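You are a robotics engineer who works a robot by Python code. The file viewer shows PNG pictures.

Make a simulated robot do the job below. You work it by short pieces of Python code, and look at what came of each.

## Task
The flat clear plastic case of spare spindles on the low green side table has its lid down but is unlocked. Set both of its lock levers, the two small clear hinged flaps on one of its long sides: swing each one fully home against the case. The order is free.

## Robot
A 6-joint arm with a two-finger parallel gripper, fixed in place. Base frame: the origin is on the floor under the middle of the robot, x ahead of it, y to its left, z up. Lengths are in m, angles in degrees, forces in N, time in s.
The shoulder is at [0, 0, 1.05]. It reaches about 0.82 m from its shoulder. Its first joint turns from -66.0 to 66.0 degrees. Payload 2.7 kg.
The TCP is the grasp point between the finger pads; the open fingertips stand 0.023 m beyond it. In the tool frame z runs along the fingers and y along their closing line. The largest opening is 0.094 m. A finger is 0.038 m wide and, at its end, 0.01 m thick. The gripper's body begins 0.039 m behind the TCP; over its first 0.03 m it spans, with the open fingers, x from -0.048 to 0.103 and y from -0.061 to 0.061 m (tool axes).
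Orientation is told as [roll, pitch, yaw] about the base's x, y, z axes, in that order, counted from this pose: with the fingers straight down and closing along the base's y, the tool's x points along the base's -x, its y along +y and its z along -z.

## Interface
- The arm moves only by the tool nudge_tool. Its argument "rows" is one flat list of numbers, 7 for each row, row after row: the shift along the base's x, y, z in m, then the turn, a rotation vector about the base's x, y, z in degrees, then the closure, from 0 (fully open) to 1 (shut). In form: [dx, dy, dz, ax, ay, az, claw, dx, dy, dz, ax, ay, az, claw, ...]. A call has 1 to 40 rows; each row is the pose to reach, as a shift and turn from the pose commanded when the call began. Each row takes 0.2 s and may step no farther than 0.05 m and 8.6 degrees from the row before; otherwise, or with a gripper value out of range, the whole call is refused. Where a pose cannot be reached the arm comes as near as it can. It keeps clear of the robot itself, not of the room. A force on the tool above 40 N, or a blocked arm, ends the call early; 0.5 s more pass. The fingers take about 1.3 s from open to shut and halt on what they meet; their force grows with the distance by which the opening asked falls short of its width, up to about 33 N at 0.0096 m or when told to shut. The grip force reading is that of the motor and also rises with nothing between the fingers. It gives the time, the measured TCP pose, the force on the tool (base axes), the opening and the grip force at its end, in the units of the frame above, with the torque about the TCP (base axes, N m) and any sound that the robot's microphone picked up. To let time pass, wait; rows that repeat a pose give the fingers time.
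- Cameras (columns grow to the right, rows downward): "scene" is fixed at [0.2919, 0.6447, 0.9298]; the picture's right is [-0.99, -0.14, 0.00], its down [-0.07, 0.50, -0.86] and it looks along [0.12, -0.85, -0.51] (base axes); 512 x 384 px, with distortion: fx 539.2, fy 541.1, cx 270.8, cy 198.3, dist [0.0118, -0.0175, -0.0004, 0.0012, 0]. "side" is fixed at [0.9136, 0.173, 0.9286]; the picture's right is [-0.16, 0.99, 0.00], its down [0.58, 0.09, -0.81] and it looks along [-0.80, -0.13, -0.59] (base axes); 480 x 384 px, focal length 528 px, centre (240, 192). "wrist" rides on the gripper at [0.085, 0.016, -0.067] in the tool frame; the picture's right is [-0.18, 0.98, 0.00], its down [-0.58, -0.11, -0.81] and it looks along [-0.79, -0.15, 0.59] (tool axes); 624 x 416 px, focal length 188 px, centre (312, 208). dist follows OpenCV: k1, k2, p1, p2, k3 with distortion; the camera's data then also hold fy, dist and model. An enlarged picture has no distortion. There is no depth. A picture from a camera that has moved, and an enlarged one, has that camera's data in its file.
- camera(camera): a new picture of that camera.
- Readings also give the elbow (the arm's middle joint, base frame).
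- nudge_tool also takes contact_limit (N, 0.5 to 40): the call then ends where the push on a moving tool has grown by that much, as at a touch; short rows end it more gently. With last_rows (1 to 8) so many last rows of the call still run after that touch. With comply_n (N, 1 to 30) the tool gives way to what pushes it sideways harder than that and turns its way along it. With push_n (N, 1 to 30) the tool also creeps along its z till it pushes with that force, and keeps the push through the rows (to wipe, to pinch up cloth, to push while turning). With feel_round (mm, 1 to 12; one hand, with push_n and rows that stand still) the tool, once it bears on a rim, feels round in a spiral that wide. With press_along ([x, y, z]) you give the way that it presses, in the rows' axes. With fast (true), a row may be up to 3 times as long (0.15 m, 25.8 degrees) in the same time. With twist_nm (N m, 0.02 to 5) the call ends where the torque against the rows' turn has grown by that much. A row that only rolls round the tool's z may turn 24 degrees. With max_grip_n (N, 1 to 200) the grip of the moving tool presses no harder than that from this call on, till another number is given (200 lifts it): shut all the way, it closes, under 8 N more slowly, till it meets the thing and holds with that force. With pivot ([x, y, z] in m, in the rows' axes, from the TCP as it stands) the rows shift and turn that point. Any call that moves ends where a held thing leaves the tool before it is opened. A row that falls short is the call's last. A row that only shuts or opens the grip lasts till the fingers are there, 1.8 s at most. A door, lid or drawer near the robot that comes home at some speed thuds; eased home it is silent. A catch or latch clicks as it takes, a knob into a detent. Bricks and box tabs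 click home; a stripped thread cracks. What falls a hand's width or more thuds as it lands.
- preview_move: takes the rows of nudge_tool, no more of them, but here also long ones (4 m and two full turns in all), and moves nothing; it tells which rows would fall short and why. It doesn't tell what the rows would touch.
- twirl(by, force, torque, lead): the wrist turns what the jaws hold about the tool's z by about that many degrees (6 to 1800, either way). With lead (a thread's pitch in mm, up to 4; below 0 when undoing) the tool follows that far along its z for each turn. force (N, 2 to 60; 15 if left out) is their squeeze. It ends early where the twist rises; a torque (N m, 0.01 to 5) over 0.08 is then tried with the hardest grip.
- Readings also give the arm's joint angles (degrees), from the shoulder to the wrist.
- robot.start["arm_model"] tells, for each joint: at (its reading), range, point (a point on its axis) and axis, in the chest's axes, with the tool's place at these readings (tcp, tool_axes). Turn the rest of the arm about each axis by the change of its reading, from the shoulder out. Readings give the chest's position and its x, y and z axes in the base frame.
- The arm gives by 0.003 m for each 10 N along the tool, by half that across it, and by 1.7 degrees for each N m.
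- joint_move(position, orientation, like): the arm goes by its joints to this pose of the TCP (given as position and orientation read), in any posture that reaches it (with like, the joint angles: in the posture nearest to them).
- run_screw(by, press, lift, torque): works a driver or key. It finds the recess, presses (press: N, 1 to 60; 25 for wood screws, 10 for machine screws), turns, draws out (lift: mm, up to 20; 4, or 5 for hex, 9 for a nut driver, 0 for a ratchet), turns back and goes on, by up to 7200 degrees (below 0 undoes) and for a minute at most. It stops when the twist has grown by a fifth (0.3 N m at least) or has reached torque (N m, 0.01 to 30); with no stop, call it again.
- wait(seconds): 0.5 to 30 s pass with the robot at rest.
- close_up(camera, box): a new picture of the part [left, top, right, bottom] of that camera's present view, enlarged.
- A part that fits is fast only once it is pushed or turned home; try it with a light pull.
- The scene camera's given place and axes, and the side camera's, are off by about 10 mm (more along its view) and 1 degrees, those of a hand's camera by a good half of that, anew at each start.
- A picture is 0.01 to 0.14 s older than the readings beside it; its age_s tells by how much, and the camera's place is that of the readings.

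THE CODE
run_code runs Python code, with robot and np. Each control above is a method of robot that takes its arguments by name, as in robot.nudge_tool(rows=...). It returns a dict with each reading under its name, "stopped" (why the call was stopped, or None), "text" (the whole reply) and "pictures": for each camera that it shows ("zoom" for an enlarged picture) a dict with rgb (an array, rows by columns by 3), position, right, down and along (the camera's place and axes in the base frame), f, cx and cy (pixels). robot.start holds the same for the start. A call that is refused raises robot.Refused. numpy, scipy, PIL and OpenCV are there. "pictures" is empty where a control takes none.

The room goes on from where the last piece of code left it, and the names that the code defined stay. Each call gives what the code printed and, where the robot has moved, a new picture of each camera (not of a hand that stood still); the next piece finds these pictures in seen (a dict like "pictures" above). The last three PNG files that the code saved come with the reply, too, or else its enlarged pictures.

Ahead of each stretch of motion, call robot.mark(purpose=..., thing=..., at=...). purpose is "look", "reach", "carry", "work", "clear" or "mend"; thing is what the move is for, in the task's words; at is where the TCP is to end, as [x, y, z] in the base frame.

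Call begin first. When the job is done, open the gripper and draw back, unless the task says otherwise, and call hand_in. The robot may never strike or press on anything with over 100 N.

Request:
begin()

```text
The code runs in /workdir/runs/start0.
t: 0.0
position: [0.344, 0.2467, 0.6288]
orientation: [0.1, 0.2, 0.0]
force: [0.4, 0.0, -0.6]
moment: [0.0, -0.01, 0.01]
width: 0.094
gripper_force: 0.1
joint angles: [-42.4, 75.4, 0.0, 90.6, 0.4, 13.9, 42.0]
elbow: [0.234, 0.2129, 1.0996]
chest position: [0.0002, 0.0, 1.0491]
chest axes: [[1.0, -0.0002, 0.0], [0.0002, 1.0, 0.0], [0.0, 0.0, 1.0]]
at 0 s; pictures: scene, wrist, side
```

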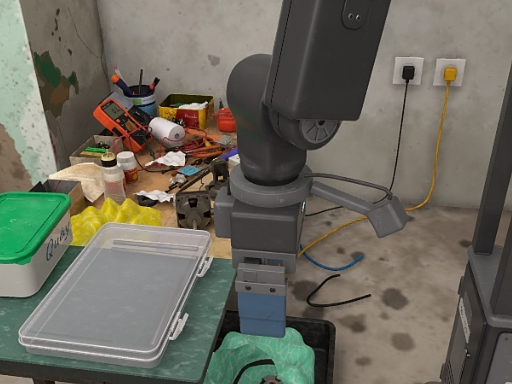

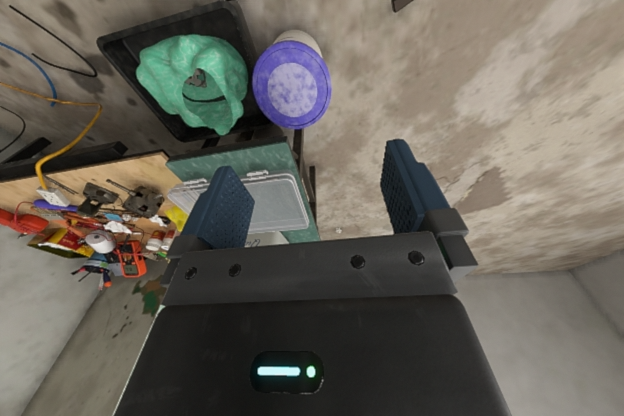

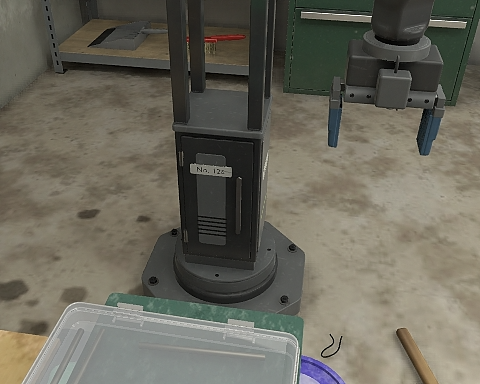

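```python
print(robot.start.keys())
print(robot.start['arm_model'])
for k,p in robot.start['pictures'].items():
    print(k,{a:b for a,b in p.items() if a!='rgb'})
from PIL import Image
z1=robot.close_up(camera="scene",box=[130,230,250,350])
z2=robot.close_up(camera="side",box=[90,280,290,384])
z3=robot.close_up(camera="wrist",box=[160,140,330,250])
for z in (z1,z2,z3):
    print(z['text']); print({a:(b if a!='rgb' else b.shape) for a,b in z['pictures']['zoom'].items()})
```

```text
dict_keys(['stopped', 'text', 't', 'position', 'orientation', 'force', 'moment', 'width', 'gripper_force', 'joint angles', 'elbow', 'chest position', 'chest axes', 'pictures', 'arm_model'])
{'at': [-42.38, 75.42, 0.0, 90.64, 0.39, 13.92, 42.0], 'range': [[-64.0, 64.0], [-84.0, 118.0], [0.0, 0.0], [2.0, 147.0], [-164.0, 164.0], [-115.0, 115.0], [-172.0, 172.0]], 'point': [[0.0, 0.0, -0.117], [0.0, 0.0, 0.0], [0.0686, 0.0626, 0.0242], [0.234, 0.2135, 0.0532], [0.2725, 0.2486, -0.0393], [0.3437, 0.2478, -0.2506], [0.3436, 0.2479, -0.3156]], 'axis': [[0.0, 0.0, -1.0], [-0.6741, 0.7387, 0.0], [0.0, 0.0, 0.0], [-0.6741, 0.7387, 0.0], [0.1779, 0.1624, -0.9706], [-0.6691, 0.7431, 0.0016], [-0.0009, 0.0014, -1.0]], 'slides': [False, False, False, False, False, False, False], 'tcp': [0.3435, 0.2481, -0.4226], 'tool_axes': [[-1.0, 0.0, 0.0009], [0.0, 1.0, 0.0014], [-0.0009, 0.0014, -1.0]]}
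scene {'position': array([0.2919, 0.6447, 0.9298]), 'right': array([-0.9902, -0.1398,  0.    ]), 'down': array([-0.0708,  0.5016, -0.8622]), 'along': array([ 0.1205, -0.8537, -0.5066]), 'f': 539.2, 'cx': 270.8, 'cy': 198.3, 'fy': 541.1, 'dist': array([ 0.0118, -0.0175, -0.0004,  0.0012,  0.    ]), 'model': 'radial', 'age_s': 0.112}
wrist {'position': array([0.2594, 0.2634, 0.6949]), 'right': array([0.1835, 0.983 , 0.0026]), 'down': array([ 0.5817, -0.1107,  0.8058]), 'along': array([ 0.7924, -0.1464, -0.5922]), 'f': 187.5, 'cx': 312.0, 'cy': 208.0, 'age_s': 0.034}
side {'position': array([0.9136, 0.173 , 0.9286]), 'right': array([-0.1617,  0.9868,  0.    ]), 'down': array([ 0.5777,  0.0947, -0.8107]), 'along': array([-0.8001, -0.1311, -0.5854]), 'f': 527.5, 'cx': 240.0, 'cy': 192.0, 'age_s': 0.071}
3.21 times; it has an f, cx and cy of its own
{'position': array([0.2919, 0.6447, 0.9298]), 'right': array([-0.9902, -0.1398,  0.    ]), 'down': array([-0.0708,  0.5016, -0.8622]), 'along': array([ 0.1205, -0.8537, -0.5066]), 'f': 1731.7, 'cx': 515.5, 'cy': -101.5, 'age_s': 0.112, 'rgb': (384, 512, 3)}
2.40 times; it has an f, cx and cy of its own
{'position': array([0.9136, 0.173 , 0.9286]), 'right': array([-0.1617,  0.9868,  0.    ]), 'down': array([ 0.5777,  0.0947, -0.8107]), 'along': array([-0.8001, -0.1311, -0.5854]), 'f': 1266.0, 'cx': 360.0, 'cy': -76.8, 'age_s': 0.071, 'rgb': (384, 480, 3)}
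3.67 times; it has an f, cx and cy of its own
{'position': array([0.2594, 0.2634, 0.6949]), 'right': array([0.1835, 0.983 , 0.0026]), 'down': array([ 0.5817, -0.1107,  0.8058]), 'along': array([ 0.7924, -0.1464, -0.5922]), 'f': 688.2, 'cx': 557.9, 'cy': 255.7, 'age_s': 0.034, 'rgb': (416, 624, 3)}
at 0 s; pictures: 002_zoom.png, 003_zoom.png, 004_zoom.png
```

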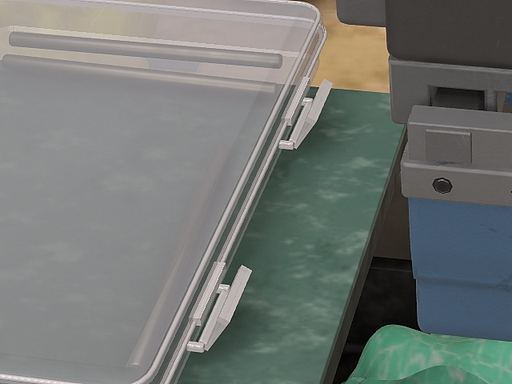

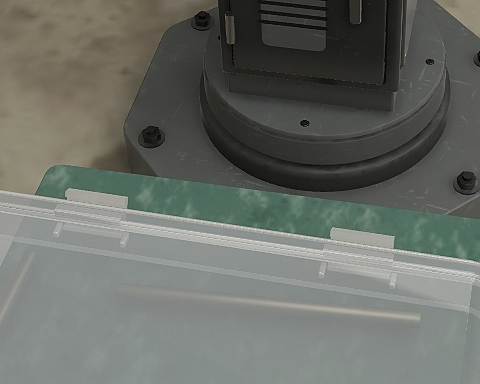

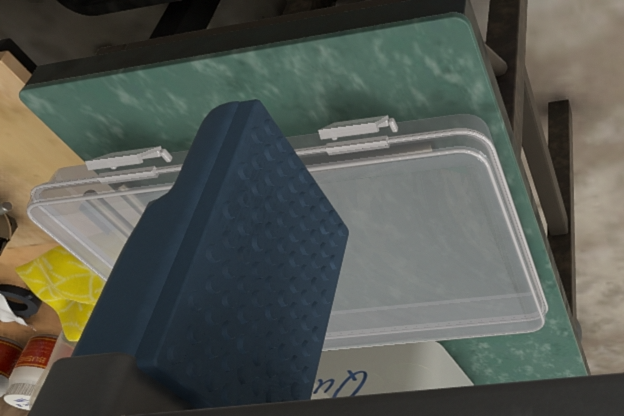

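```python
import cv2
def zoom(cam,box,name=None,scale=2):
    z=robot.close_up(camera=cam,box=box)['pictures']['zoom']
    if name:
        im=Image.fromarray(z['rgb']); im=im.resize((im.width*scale,im.height*scale),Image.LANCZOS); im.save(name)
    return z
sA=zoom("scene",[155,302,219,350],"a.png")
sB=zoom("scene",[175,243,239,291],"b.png")
sC=zoom("scene",[0,195,252,384],"c.png")
for z in (sA,sB,sC): print(z['f'],z['cx'],z['cy'])
```

```text
4311.1 926.0 -825.3
4311.1 766.2 -355.5
1095.2 550.1 7.3
at 0 s; pictures: a.png, b.png, c.png
```

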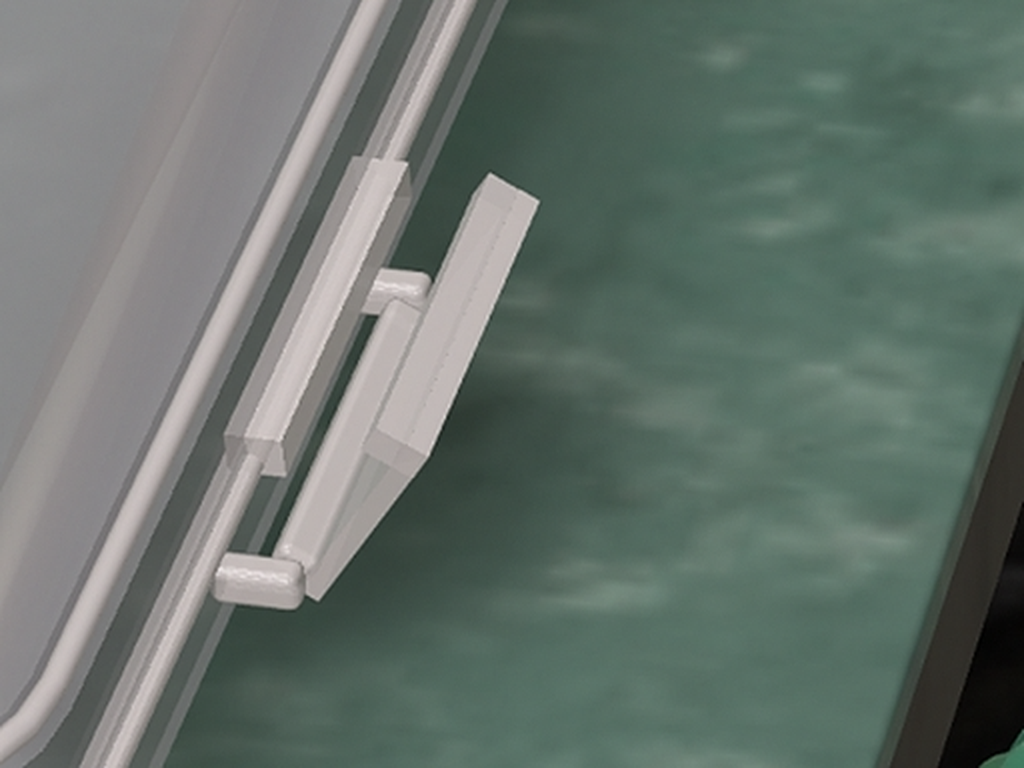

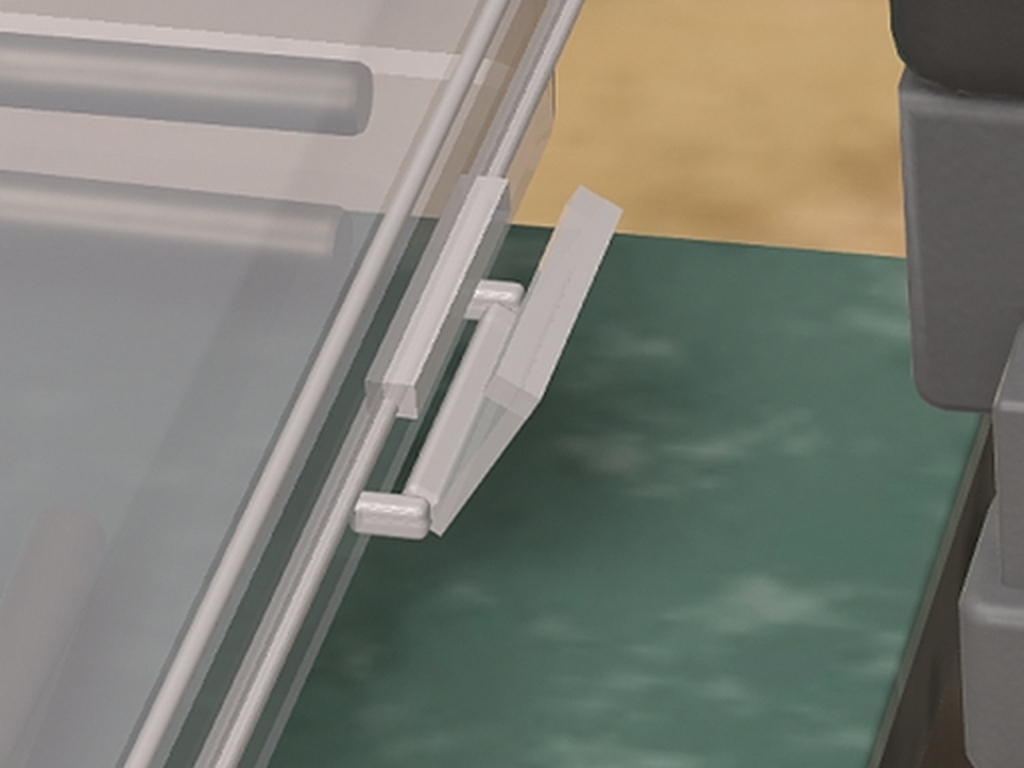

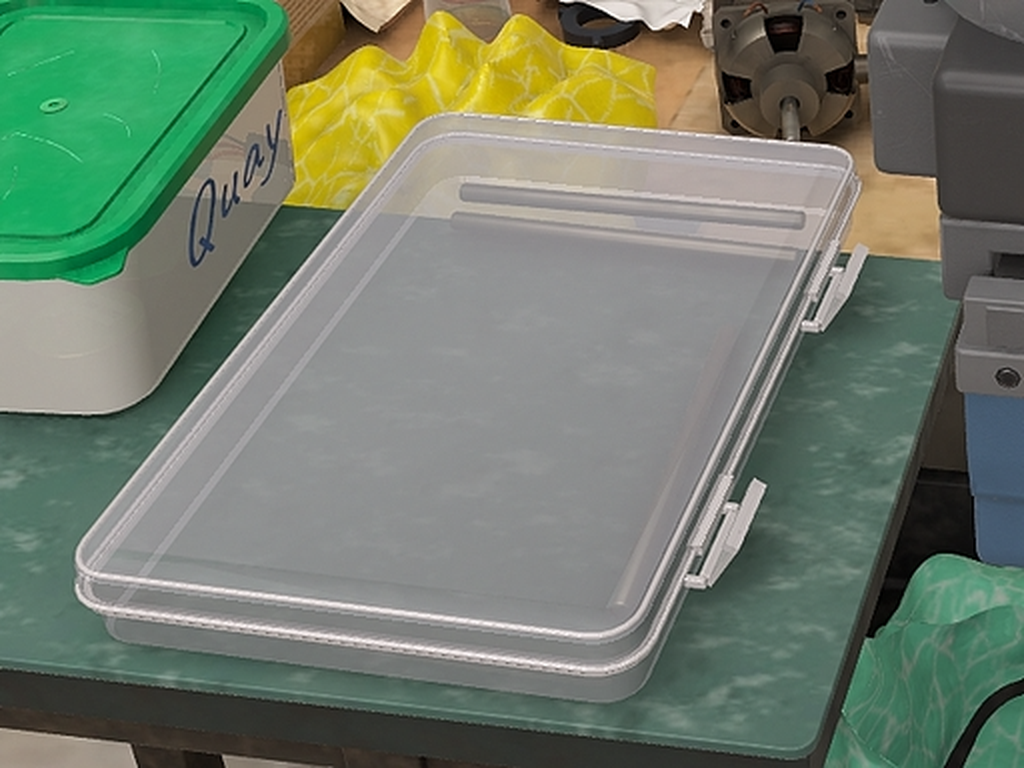

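```python
dA=zoom("side",[210,302,270,350],"a.png")
dB=zoom("side",[100,286,160,334],"b.png")
wA=zoom("wrist",[228,155,288,195],"c.png")
for z in (dA,dB,wA): print(z['f'],z['cx'],z['cy'],z['rgb'].shape)
```

```text
4220.1 240.0 -880.0 (384, 480, 3)
4220.1 1120.0 -752.0 (384, 480, 3)
1949.9 873.6 551.2 (416, 624, 3)
at 0 s; pictures: a.png, b.png, c.png
```

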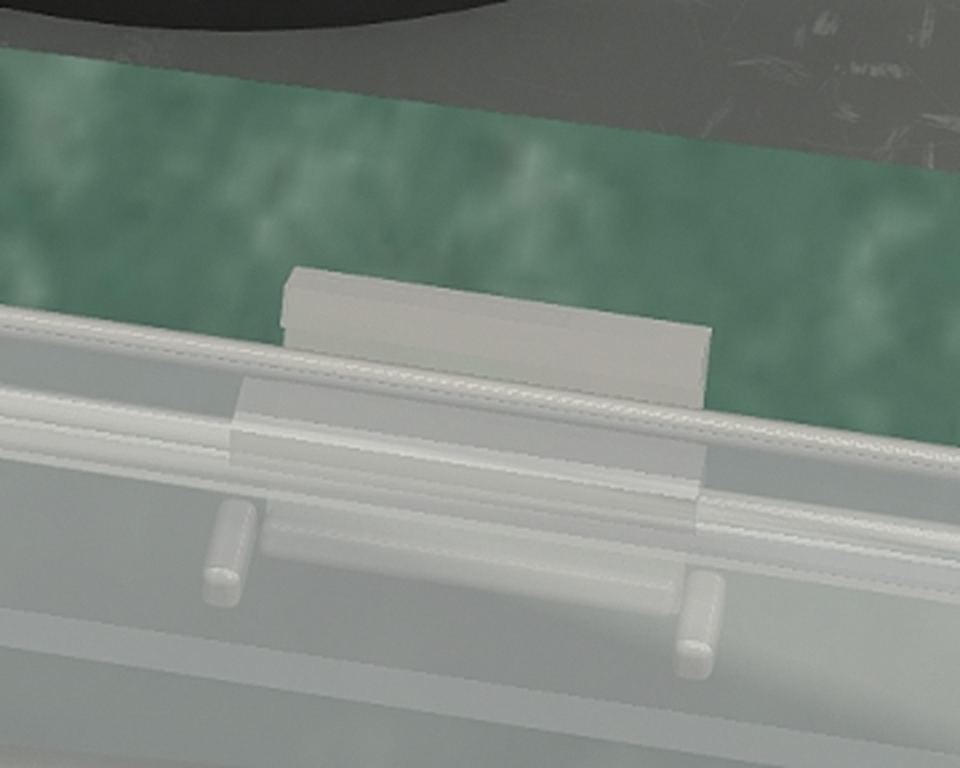

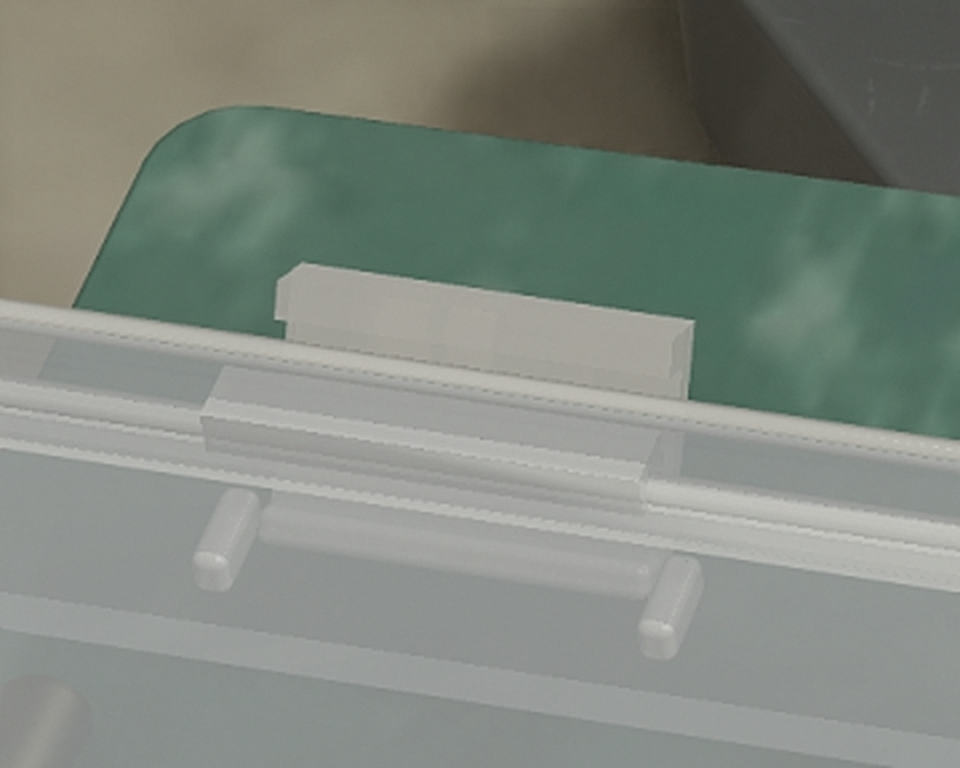

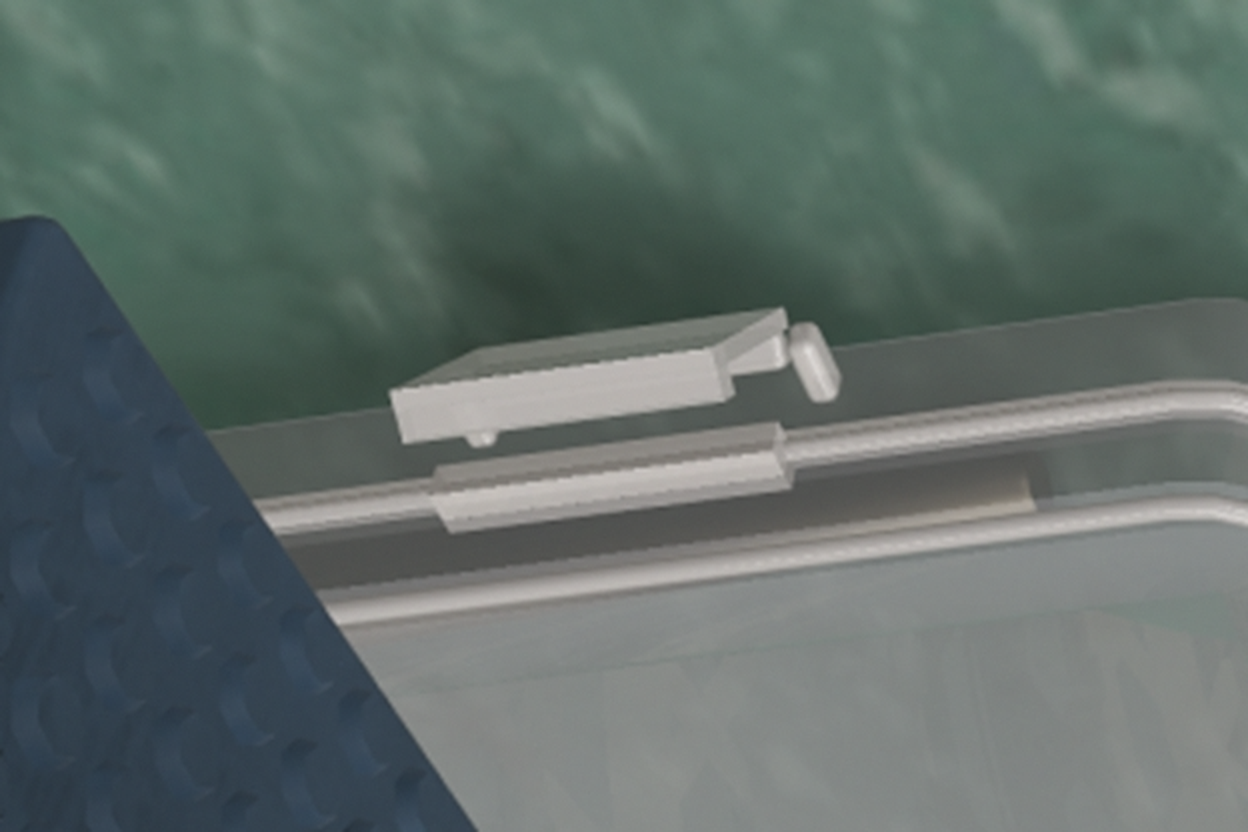

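```python
wB=zoom("wrist",[166,165,226,205],"a.png")
sG=zoom("scene",[215,255,335,345],"b.png")
dG=zoom("side",[320,65,450,169],"c.png")
def ray(c,u,v,s=2):
    u=u/s; v=v/s
    d=c['along']+c['right']*(u-c['cx'])/c['f']+c['down']*(v-c['cy'])/c.get('fy',c['f'])
    return np.array(c['position']),d/np.linalg.norm(d)
def tri(rs):
    A=np.zeros((3,3));b=np.zeros(3)
    for p,d in rs:
        M=np.eye(3)-np.outer(d,d);A+=M;b+=M@p
    x=np.linalg.solve(A,b)
    return x,[round(float(np.linalg.norm(np.cross(x-p,d))),4) for p,d in rs]
def proj(c,X,s=2):
    d=np.array(X)-c['position']; z=d@c['along']
    return s*np.array([c['cx']+c['f']*(d@c['right'])/z,c['cy']+c.get('fy',c['f'])*(d@c['down'])/z])
np.set_printoptions(precision=4,suppress=True)
print('A top outer +y',tri([ray(sA,428,457),ray(dA,712,328),ray(wA,713,347)]))
print('A top outer -y',tri([ray(sA,540,202),ray(dA,295,267),ray(wA,390,390)]))
print('B top outer +y',tri([ray(sB,538,402),ray(dB,695,320)]))
print('B top outer -y',tri([ray(sB,623,210),ray(dB,302,262)]))
```

```text
A top outer +y (array([0.4867, 0.1247, 0.4163]), [0.0095, 0.0052, 0.0063])
A top outer -y (array([0.4861, 0.0923, 0.416 ]), [0.01, 0.0056, 0.0064])
B top outer +y (array([ 0.4803, -0.0189,  0.4086]), [0.0083, 0.0083])
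B top outer -y (array([ 0.4795, -0.0521,  0.4082]), [0.0085, 0.0085])
at 0 s; pictures: a.png, b.png, c.png
```

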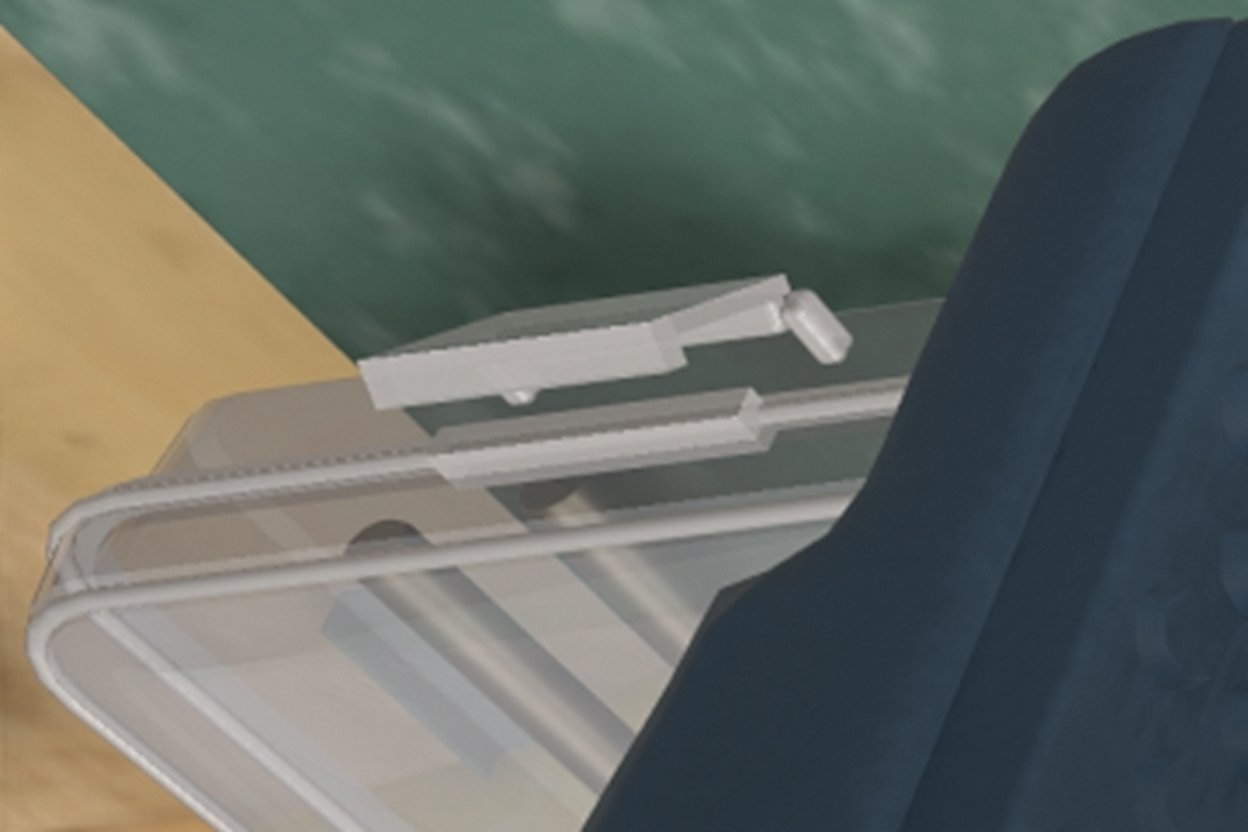

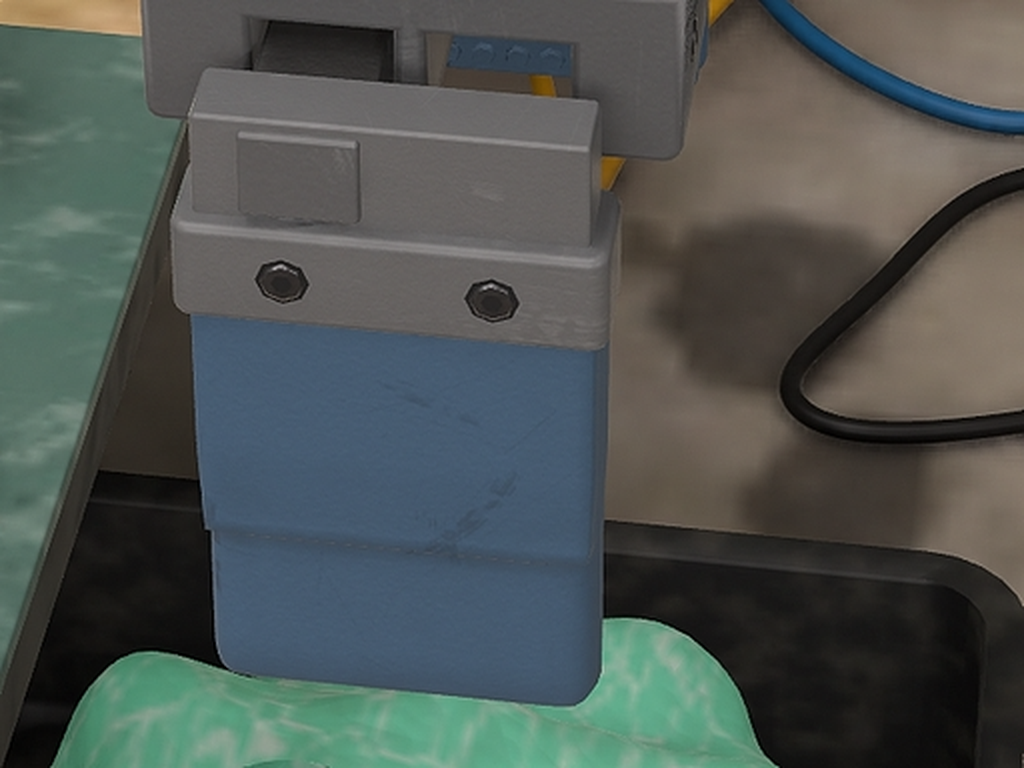

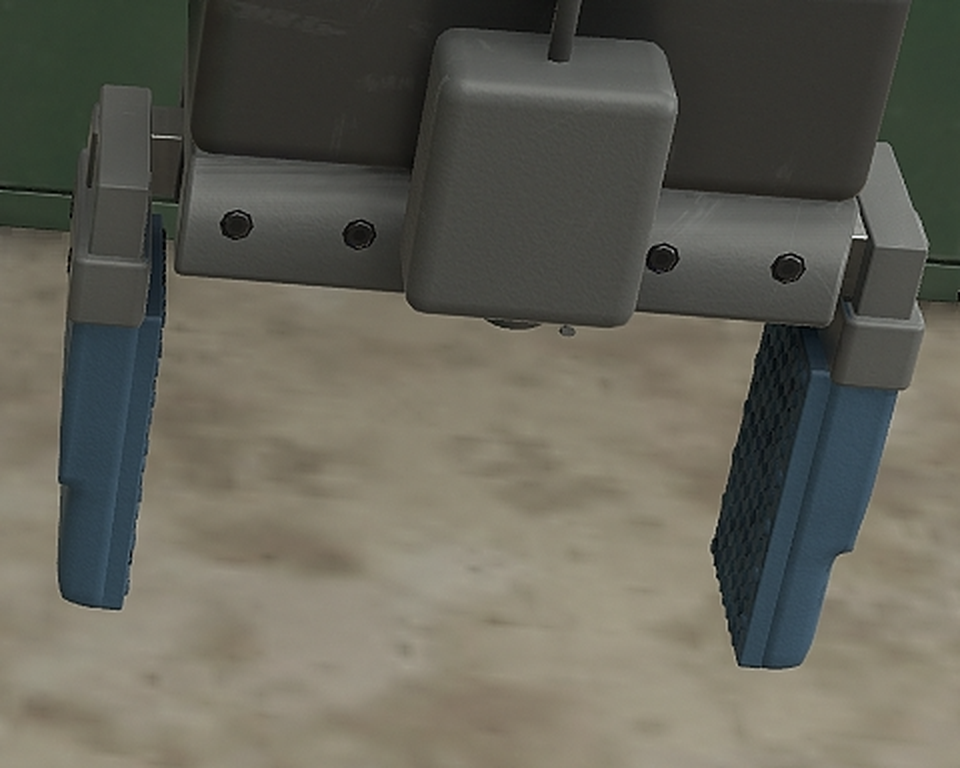

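```python
wF=zoom("wrist",[170,120,470,320],"a.png")
wT=zoom("wrist",[240,125,345,245],"b.png")
dT=zoom("side",[220,300,325,384],"c.png")
```

```text
at 0 s; pictures: a.png, b.png, c.png
```

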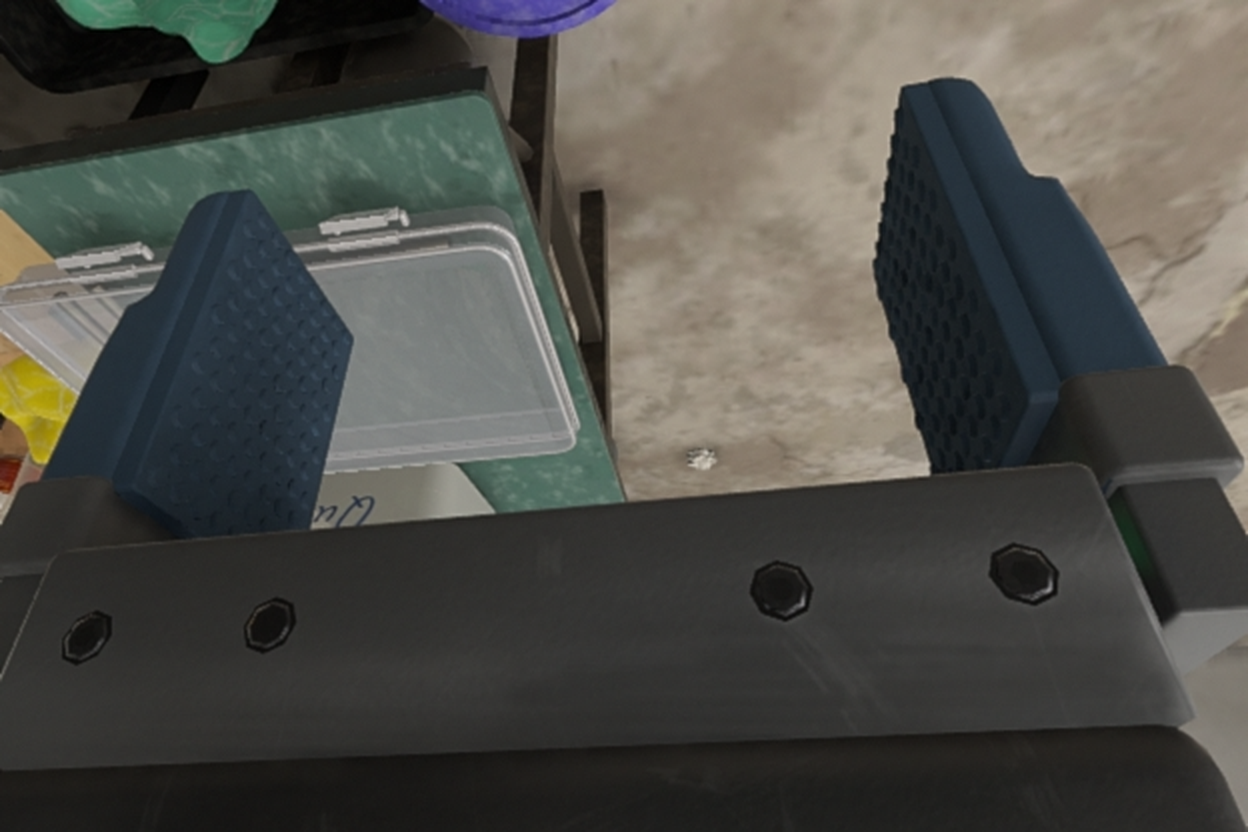

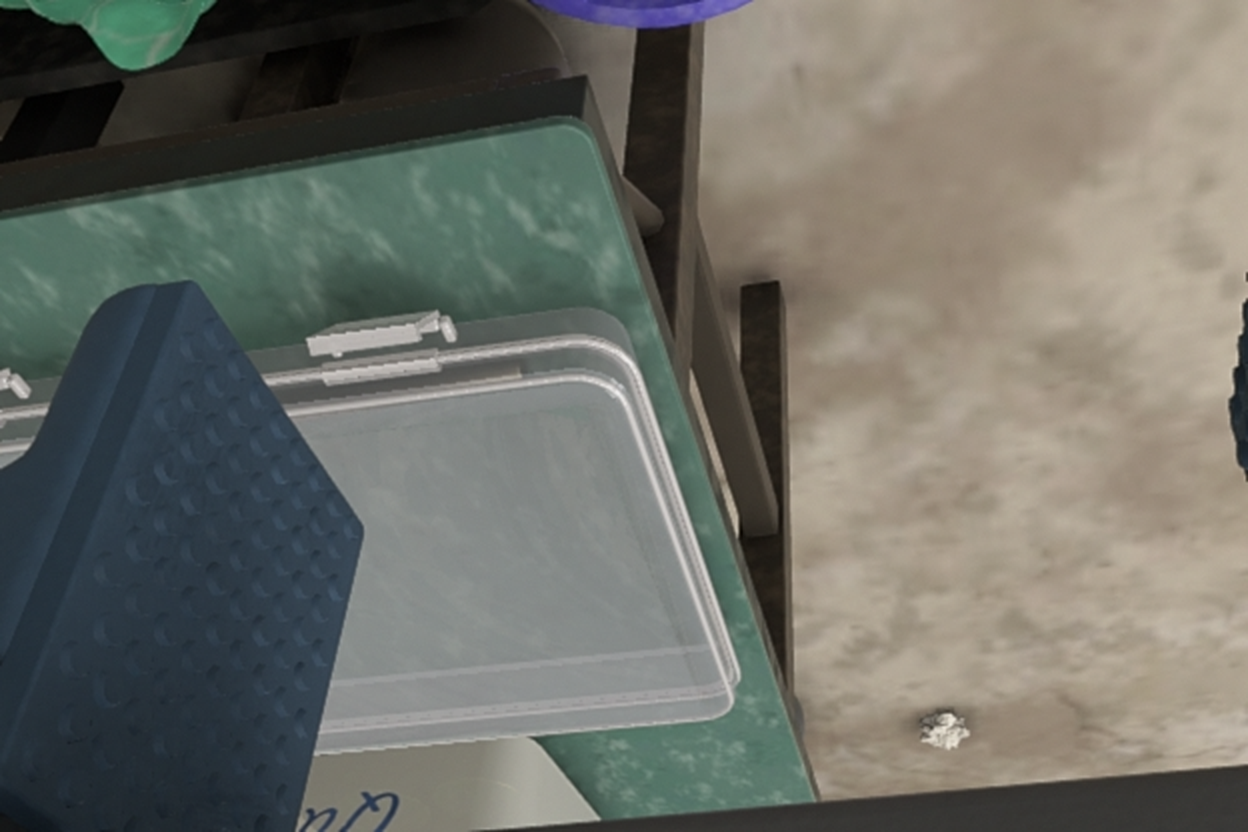

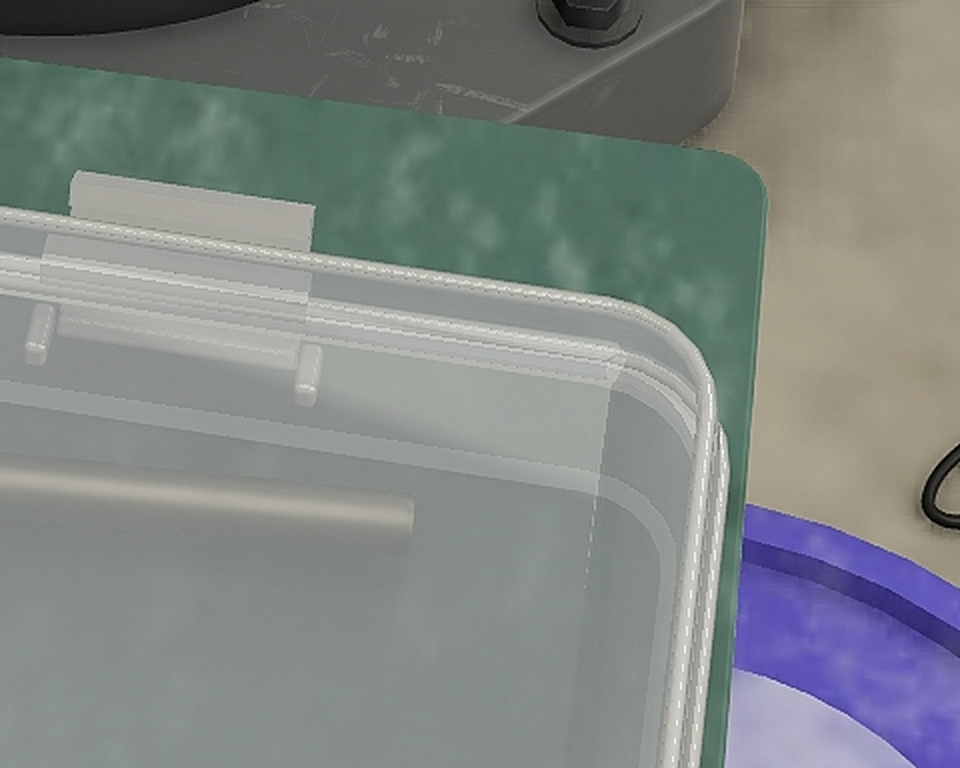

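```python
from scipy.optimize import least_squares
from scipy.spatial.transform import Rotation as Rot
R0=np.array([[-1,0,0],[0,1,0],[0,0,-1.]])
def toolR(o): return Rot.from_euler('xyz',o,degrees=True).as_matrix()@R0
P0=np.array(robot.start['position']); RT0=toolR(robot.start['orientation'])
for z in (sA,sB,sC,sG): z['cam']='scene'
for z in (dA,dB,dG,dT): z['cam']='side'
for z in (wA,wB,wF,wT): z['cam']='wrist'; z['RT']=RT0
def corr(c,par):
    i={'scene':0,'side':6,'wrist':12}[c['cam']]
    dp=par[i:i+3]; dr=par[i+3:i+6]
    if c['cam']=='wrist': dp=c['RT']@dp; dr=c['RT']@dr
    R=Rot.from_rotvec(dr).as_matrix()
    o=dict(c); o['position']=c['position']+dp
    for k in('right','down','along'): o[k]=R@c[k]
    return o
T=lambda x,y,z: P0+RT0@np.array([x,y,z])
known=[(wF,(250,190),T(.019,-.047,.023)),(wF,(353,338),T(-.019,-.047,.023)),(wF,(902,87),T(.019,.047,.023)),(wF,(874,266),T(-.019,.047,.023)),
(dG,(123,609),T(-.019,-.047,.023)),(dG,(739,666),T(-.019,.047,.023)),(dG,(712,547),T(.019,.047,.023)),
(sG,(218,672),T(-.019,.056,.023)),(sG,(601,709),T(.019,.056,.023))]
for c,uv,X in known: print(c['cam'],uv,proj(c,X))
# case-frame features: (u outward(-x), v along y, z)
feat={ # name: profile idx, y idx
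'Ato+':(0,0,[(sA,428,457),(dA,712,328),(wA,713,347)]),
'Ato-':(0,1,[(sA,540,202),(dA,295,267),(wA,390,390)]),
'Bto+':(0,2,[(sB,538,402),(dB,695,320),(wB,650,320)]),
'Bto-':(0,3,[(sB,623,210),(dB,302,262),(wB,358,361)]),
'Ati+':(1,0,[(sA,375,428),(wA,727,401)]),
'Ati-':(1,1,[(sA,490,172),(dA,284,286),(wA,403,443)]),
'Bti+':(1,2,[(sB,495,377),(wB,670,368),(dB,673,338)]),
'Bti-':(1,3,[(sB,582,185),(dB,277,281),(wB,377,410)]),
'Abo+':(2,0,[(sA,319,601),(wA,784,307)]),
'Bbo+':(2,2,[(sB,441,537),(wB,785,274)]),
'Aco+':(3,0,[(sA,285,440),(wA,773,448)]),
'Aco-':(3,1,[(sA,408,162),(wA,433,493)]),
'Bco+':(3,2,[(sB,416,386),(wB,739,416)]),
'Bco-':(3,3,[(sB,509,179)]),
'Aci+':(4,0,[(sA,224,434),(dA,699,494)]),
'Aci-':(4,1,[(sA,353,156),(dA,232,427)]),
'Bci+':(4,2,[(sB,366,381),(dB,642,478)]),
'Bci-':(4,3,[(sB,462,174),(dB,200,414)]),
}
def fpos(par,pi,yi):
    psi=par[18]; ys=par[19:23]; pr=par[23:].reshape(-1,2)
    x,z=pr[pi]; y=ys[yi]
    return np.array([0.49+x*np.cos(psi)-y*np.sin(psi),x*np.sin(psi)+y*np.cos(psi),z])
def mmres(c,uv,X):
    p,d=ray(c,*uv); e=(X-p)-d*((X-p)@d)
    return np.array([e@c['right'],e@c['down']])
def res(par):
    r=[]
    for i,(sp,sr) in zip((0,6,12),((.008,.012),(.008,.012),(.005,.007))):
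        r+=list(par[i:i+3]/sp)+list(par[i+3:i+6]/sr)
    for c,uv,X in known: r+=list(mmres(corr(c,par),uv,X)/0.0007)
    for n,(pi,yi,obs) in feat.items():
        X=fpos(par,pi,yi)
        for c,u,v in obs: r+=list(mmres(corr(c,par),(u,v),X)/0.0003)
    return np.array(r)
p0=np.r_[np.zeros(19),.125,.092,-.019,-.052,np.tile([0,.41],5)]
sol=least_squares(res,p0,loss='soft_l1',x_scale=0.01); par=sol.x
cov=np.linalg.inv(sol.jac.T@sol.jac); sd=np.sqrt(np.diag(cov))
print(par[:18].reshape(3,6)); print('psi',np.degrees(par[18]),np.degrees(sd[18])); print(par[19:23],sd[19:23]); print(par[23:].reshape(-1,2),sd[23:25]); print(np.round(res(par),1))
```

```text
wrist (250, 190) [243.3495 183.6804]
wrist (353, 338) [353.8064 340.8376]
wrist (902, 87) [914.9072  78.4442]
wrist (874, 266) [881.5643 276.685 ]
side (123, 609) [127.366  603.1944]
side (739, 666) [730.6812 652.0845]
side (712, 547) [705.6236 532.1064]
scene (218, 672) [253.0326 537.3195]
scene (601, 709) [627.4567 573.3956]
[[-0.0065 -0.0075  0.003  -0.0125 -0.0094  0.0064]
 [-0.0108 -0.0021 -0.0096  0.0102  0.0062 -0.    ]
 [ 0.002   0.001  -0.0021 -0.0002 -0.0001  0.0007]]
psi -0.9002886795068445 0.2817668420916322
[ 0.1257  0.0934 -0.0121 -0.0446] [0.0014 0.0015 0.0023 0.0026]
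[[-0.0077  0.4276]
 [-0.0035  0.4302]
 [ 0.0033  0.4103]
 [ 0.0043  0.4289]
 [ 0.0093  0.4291]] [0.0021 0.0017]
[-0.8 -0.9  0.4 -1.  -0.8  0.5 -1.4 -0.3 -1.2  0.8  0.5 -0.   0.4  0.2
 -0.4 -0.  -0.   0.1 -0.2 -0.8  0.7  0.3 -0.2 -0.6 -0.4  2.4  0.1  0.4
 -0.   0.1  0.1 -0.6  0.5  0.  -0.1  0.  -0.4  1.   1.6  0.1  0.7 -0.2
  0.1 -1.  -0.8 -0.4 -1.1  0.3  0.4  0.5  1.6  0.5  1.1  0.1  0.3 -0.5
 -1.   0.  -0.6  0.  -0.1  1.   0.4 -0.5  0.1 -0.5 -0.9 -0.2 -0.7  0.
  0.1  0.3  0.8  0.6  1.8  0.5 -0.2 -0.5 -0.8 -0.4 -0.3 -0.1 -0.  -0.1
  0.6 -0.1  0.2 -0.4  0.3 -0.1  0.2 -1.7 -3.4  0.6 -0.8  2.8  1.8 -0.5
  0.7 -1.4 -2.4 -0.3 -0.8  2.7  1.  -2.4 -3.9 -0.1 -0.9  2.2  3.5  0.2
  0.7 -2.1 -3.8 -0.6 -1.2  2.2  3.3  0.2]
at 0 s; pictures: none, as the robot has not moved
```

```python
feat['Aci+']=(4,0,[(sA,224,434),(wA,791,488)])
feat['Aci-']=(4,1,[(sA,353,156),(wA,450,533)])
feat['Bci+']=(4,2,[(sB,366,381),(wB,768,450)])
feat['Bci-']=(4,3,[(sB,462,174),(wB,460,488)])
sol=least_squares(res,par,loss='soft_l1',x_scale=0.01); par=sol.x
cov=np.linalg.inv(sol.jac.T@sol.jac); sd=np.sqrt(np.diag(cov))
print(par[:18].reshape(3,6)); print('psi',np.degrees(par[18]),np.degrees(sd[18])); print(par[19:23],sd[19:23]); print(par[23:].reshape(-1,2),sd[23:25]); print(np.round(res(par),1))
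C=lambda c: corr(c,par)
def onplane(c,u,v,ax,val):
    p,d=ray(C(c),u,v); return p+d*(val-p[ax])/d[ax]
print('table corner',tri([ray(C(sC),815,752),ray(C(wT),582,128),ray(C(dT),754,166)]))
print('lid corner',tri([ray(C(sC),622,630),ray(C(wT),612,384),ray(C(dT),683,336)]))
print('lid far corner',tri([ray(C(sC),81,566),ray(C(wT),728,713)]))
print('hinge lug',tri([ray(C(sA),258,580),ray(C(wA),815,362),ray(C(dA),700,625)]))
for n,uv in dict(hinge=(290,562),bo=(319,601),to=(428,457),ti=(375,428),tib=(364,450),co=(285,440),cob=(286,475)).items():
    print(n,onplane(sA,*uv,1,par[19]))
```

```text
[[-0.0064 -0.007   0.0035 -0.0125 -0.0091  0.006 ]
 [-0.0105 -0.001  -0.0084  0.0089  0.0049  0.0013]
 [ 0.0019  0.001  -0.002   0.0003  0.0004  0.0012]]
psi -0.9191315565839342 0.2853498888682977
[ 0.1254  0.093  -0.0127 -0.0452] [0.0014 0.0015 0.0023 0.0026]
[[-0.0076  0.4272]
 [-0.0033  0.4298]
 [ 0.0034  0.4099]
 [ 0.0044  0.4285]
 [ 0.0093  0.4289]] [0.0021 0.0017]
[-0.8 -0.9  0.4 -1.  -0.8  0.5 -1.3 -0.1 -1.1  0.7  0.4  0.1  0.4  0.2
 -0.4  0.   0.1  0.2 -0.2 -0.8  0.7  0.4 -0.1 -0.7 -0.2  2.4  0.1  0.5
 -0.1  0.1  0.1 -0.6  0.6 -0.  -0.2 -0.  -0.4  1.   1.1  0.2  0.8 -0.2
 -0.  -0.9 -1.1 -0.3 -1.   0.3  0.4  0.5  1.6  0.4  1.   0.1  0.3 -0.4
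 -0.7 -0.1 -0.6 -0.  -0.1  1.   0.5 -0.5  0.1 -0.4 -1.1 -0.2 -0.6  0.
  0.1  0.2  0.6  0.6  1.8  0.4 -0.3 -0.4 -0.5 -0.5 -0.4 -0.1 -0.  -0.1
  0.7 -0.1  0.2 -0.4  0.3 -0.1  0.2 -1.7 -3.4  0.7 -0.8  2.9  1.9 -0.5
  0.7 -1.5 -2.6 -0.3 -0.8  2.8  1.2 -2.6 -3.3  0.5 -0.8  2.1  3.2 -0.9
  0.9 -2.4 -2.4  0.4 -1.   2.   1.9 -0.1]
table corner (array([0.4467, 0.1822, 0.4035]), [0.0016, 0.0016, 0.0006])
lid corner (array([0.5062, 0.175 , 0.4382]), [0.0007, 0.0014, 0.0009])
lid far corner (array([0.6849, 0.1729, 0.4405]), [0.0011, 0.0011])
hinge lug (array([0.5001, 0.1268, 0.4129]), [0.0002, 0.0001, 0.0001])
hinge [0.4975 0.1254 0.4141]
bo [0.4954 0.1254 0.4099]
to [0.4843 0.1254 0.4276]
ti [0.4886 0.1254 0.4302]
tib [0.4898 0.1254 0.4276]
co [0.4966 0.1254 0.4279]
cob [0.4969 0.1254 0.4239]
at 0 s; pictures: none, as the robot has not moved
```

```python
for k in ('Aci+','Aci-','Bci+','Bci-'): feat[k]=(4,feat[k][1],feat[k][2][:1])
sol=least_squares(res,par,loss='soft_l1',x_scale=0.01); par=sol.x
print('psi',np.degrees(par[18]),par[19:23]); print(par[23:].reshape(-1,2))
print('quay base',onplane(sC,150,395,2,.402),onplane(sC,290,195,2,.402))
psi=par[18]; phi=np.radians(25)
ux=np.array([np.cos(psi),np.sin(psi),0]); uy=np.array([-np.sin(psi),np.cos(psi),0]); uz=np.array([0,0,1.])
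e=ux*np.cos(phi)+uz*np.sin(phi); zt=ux*np.sin(phi)-uz*np.cos(phi)
RW=np.c_[-uy,np.cross(zt,-uy),zt]; print(RW,np.linalg.det(RW))
EA=(fpos(par,0,0)+fpos(par,0,1))/2; EB=(fpos(par,0,2)+fpos(par,0,3))/2
print(EA,EB)
w0=0.048
def tcp_for(F,w): return F-w/2*e-0.023*zt
FA=EA+0.0368*ux+0.0124*uz; FB=EB+0.0368*ux+0.0124*uz
pre=tcp_for(FA,w0)+0.025*uz
rv=Rot.from_matrix(RW@RT0.T).as_rotvec(degrees=True); print(pre,rv,np.linalg.norm(rv))
N=18; rows=[]
for i in range(1,N+1):
    t=i/N; s=3*t*t-2*t**3
    d=(pre-P0)*np.array([s,s,s**1.4])
    rows+=list(d)+list(rv*s)+[(1-w0/0.094)*min(1,s*1.3)]
rows=[float(x) for x in rows]
print(robot.preview_move(rows=rows)['text'])
for F in (FA,FB):
    print(robot.preview_move(rows=[float(x) for x in list(pre-P0)+list(rv)+[.5]+list(tcp_for(F,0.026)-0.004*uz-P0)+list(rv)+[.5]])['text'])
```

```text
psi -0.9101475891507121 [ 0.1252  0.093  -0.013  -0.0453]
[[-0.0074  0.4271]
 [-0.0032  0.4297]
 [ 0.0036  0.4097]
 [ 0.0046  0.4284]
 [ 0.0095  0.4288]]
quay base [0.7388 0.05   0.402 ] [ 0.7483 -0.0833  0.402 ]
[[-0.0159 -0.9062  0.4226]
 [-0.9999  0.0144 -0.0067]
 [-0.     -0.4226 -0.9063]] 1.0
[0.4843 0.1092 0.4271] [ 0.4821 -0.029   0.4271]
[0.4896 0.1091 0.4752] [-19.6477 -19.6437  87.5798] 91.88102989230262
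every row is in reach
every row is in reach
would fall short: row 2 (row 2: joint 4 at its end (1 is at the shoulder); short by 0.094 m and 1.0 degrees; no clear posture reaches the last pose from here)
at 0 s; pictures: scene, wrist, side
```

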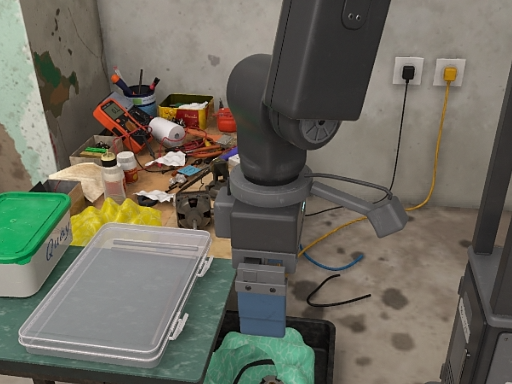

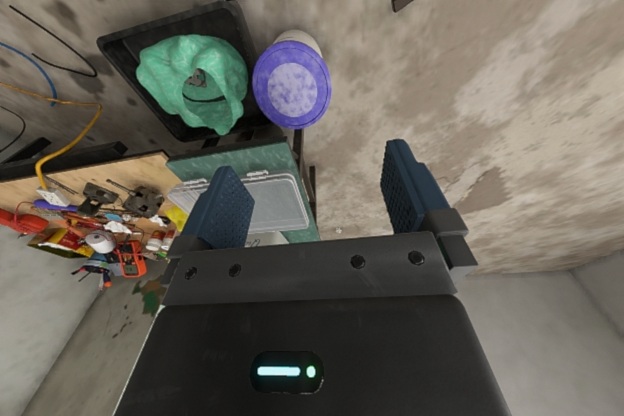

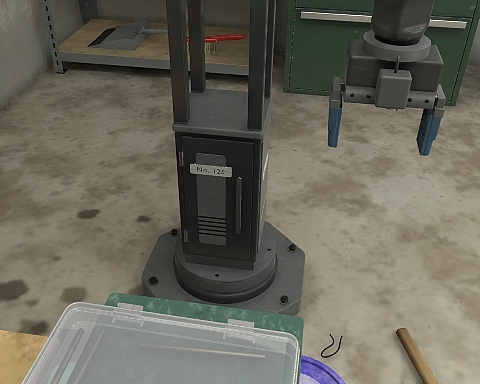

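```python
am=robot.start['arm_model']; q0=np.array(am['at']); CH=np.array(robot.start['chest position'])
def fk(q):
    p=np.array(am['tcp']); R=np.array(am['tool_axes']).T
    for j in range(6,-1,-1):
        a=np.array(am['axis'][j])
        if np.linalg.norm(a)<.5: continue
        Rj=Rot.from_rotvec(a/np.linalg.norm(a)*np.radians(q[j]-q0[j])).as_matrix(); c=np.array(am['point'][j])
        p=c+Rj@(p-c); R=Rj@R
    return p+CH,R
idx=[0,1,3,4,5,6]; lo=np.array(am['range'])[idx,0]; hi=np.array(am['range'])[idx,1]
def ik(P,R,qs):
    def f(x):
        q=np.zeros(7); q[idx]=x; p,Rr=fk(q)
        return np.r_[(p-P)*1000,Rot.from_matrix(Rr@R.T).as_rotvec(degrees=True)*3]
    s=least_squares(f,np.clip(qs[idx],lo+.01,hi-.01),bounds=(lo,hi)); q=np.zeros(7); q[idx]=s.x
    return q,np.linalg.norm(s.fun)
def frame(phid,sgn=-1):
    ph=np.radians(phid); e=ux*np.cos(ph)+uz*np.sin(ph); zt=ux*np.sin(ph)-uz*np.cos(ph)
    return e,zt,np.c_[sgn*uy,np.cross(zt,sgn*uy),zt]
np.set_printoptions(precision=4,suppress=True,linewidth=150)
for phid in (15,20,25,30,35,40):
    e_,z_,R_=frame(phid)
    PA=FA-0.013*e_-0.023*z_-0.003*uz; PB=FB-0.013*e_-0.023*z_-0.003*uz
    q=q0.copy(); r=Rot.from_matrix(R_@RT0.T).as_rotvec()
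    for s in np.linspace(0,1,15): q,er=ik(P0+(PA-P0)*s,Rot.from_rotvec(r*s).as_matrix()@RT0,q)
    print(phid,'A',q.round(1),round(er,1))
    for s in np.linspace(0,1,9):
        q,er=ik(PA+(PB-PA)*s,R_,q)
        if s in(.5,1): print('    B',s,q.round(1),round(er,1))
```

```text
15 A [-19.1 117.3   0.   32.7 -18.   16.6 -53.3] 0.0
    B 0.5 [-10.9 114.3   0.   39.9 -15.5  11.5 -63.4] 0.0
    B 1.0 [ -2.5 114.2   0.   38.7  -4.2  12.1 -82.6] 0.0
20 A [ -12.8  113.7    0.    47.7 -101.     4.7   23.9] 0.0
    B 0.5 [   0.1  112.8    0.    47.7 -149.8    0.5   60.5] 0.0
    B 1.0 [   8.8  113.4    0.    45.2 -157.4   -2.8   59.9] 5.9
25 A [  -9.5  114.4    0.    46.6 -141.9    7.1   61.6] 0.0
    B 0.5 [   0.2  113.4    0.    47.3 -164.     5.5   74.7] 4.0
    B 1.0 [   8.2  113.7    0.    46.2 -164.     3.3   67.4] 13.2
30 A [  -9.   115.2    0.    46.3 -155.9   12.2   75. ] 0.0
    B 0.5 [  -0.6  114.2    0.    48.5 -164.    12.3   75.6] 8.6
    B 1.0 [   7.4  114.4    0.    47.5 -164.    10.    68.6] 19.7
35 A [  -9.1  116.5    0.    46.2 -161.3   18.2   80.4] 0.0
    B 0.5 [  -1.3  115.5    0.    48.8 -164.    18.9   76.7] 12.5
    B 1.0 [   6.6  115.6    0.    47.9 -164.    16.7   70. ] 25.4
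40 A [  -9.4  118.     0.    45.9 -163.8   24.2   83.1] 0.6
    B 0.5 [  -1.9  117.3    0.    48.2 -164.    25.2   77.7] 15.7
    B 1.0 [   5.9  117.4    0.    47.5 -164.    23.1   71.5] 30.3
at 0 s; pictures: none, as the robot has not moved
```

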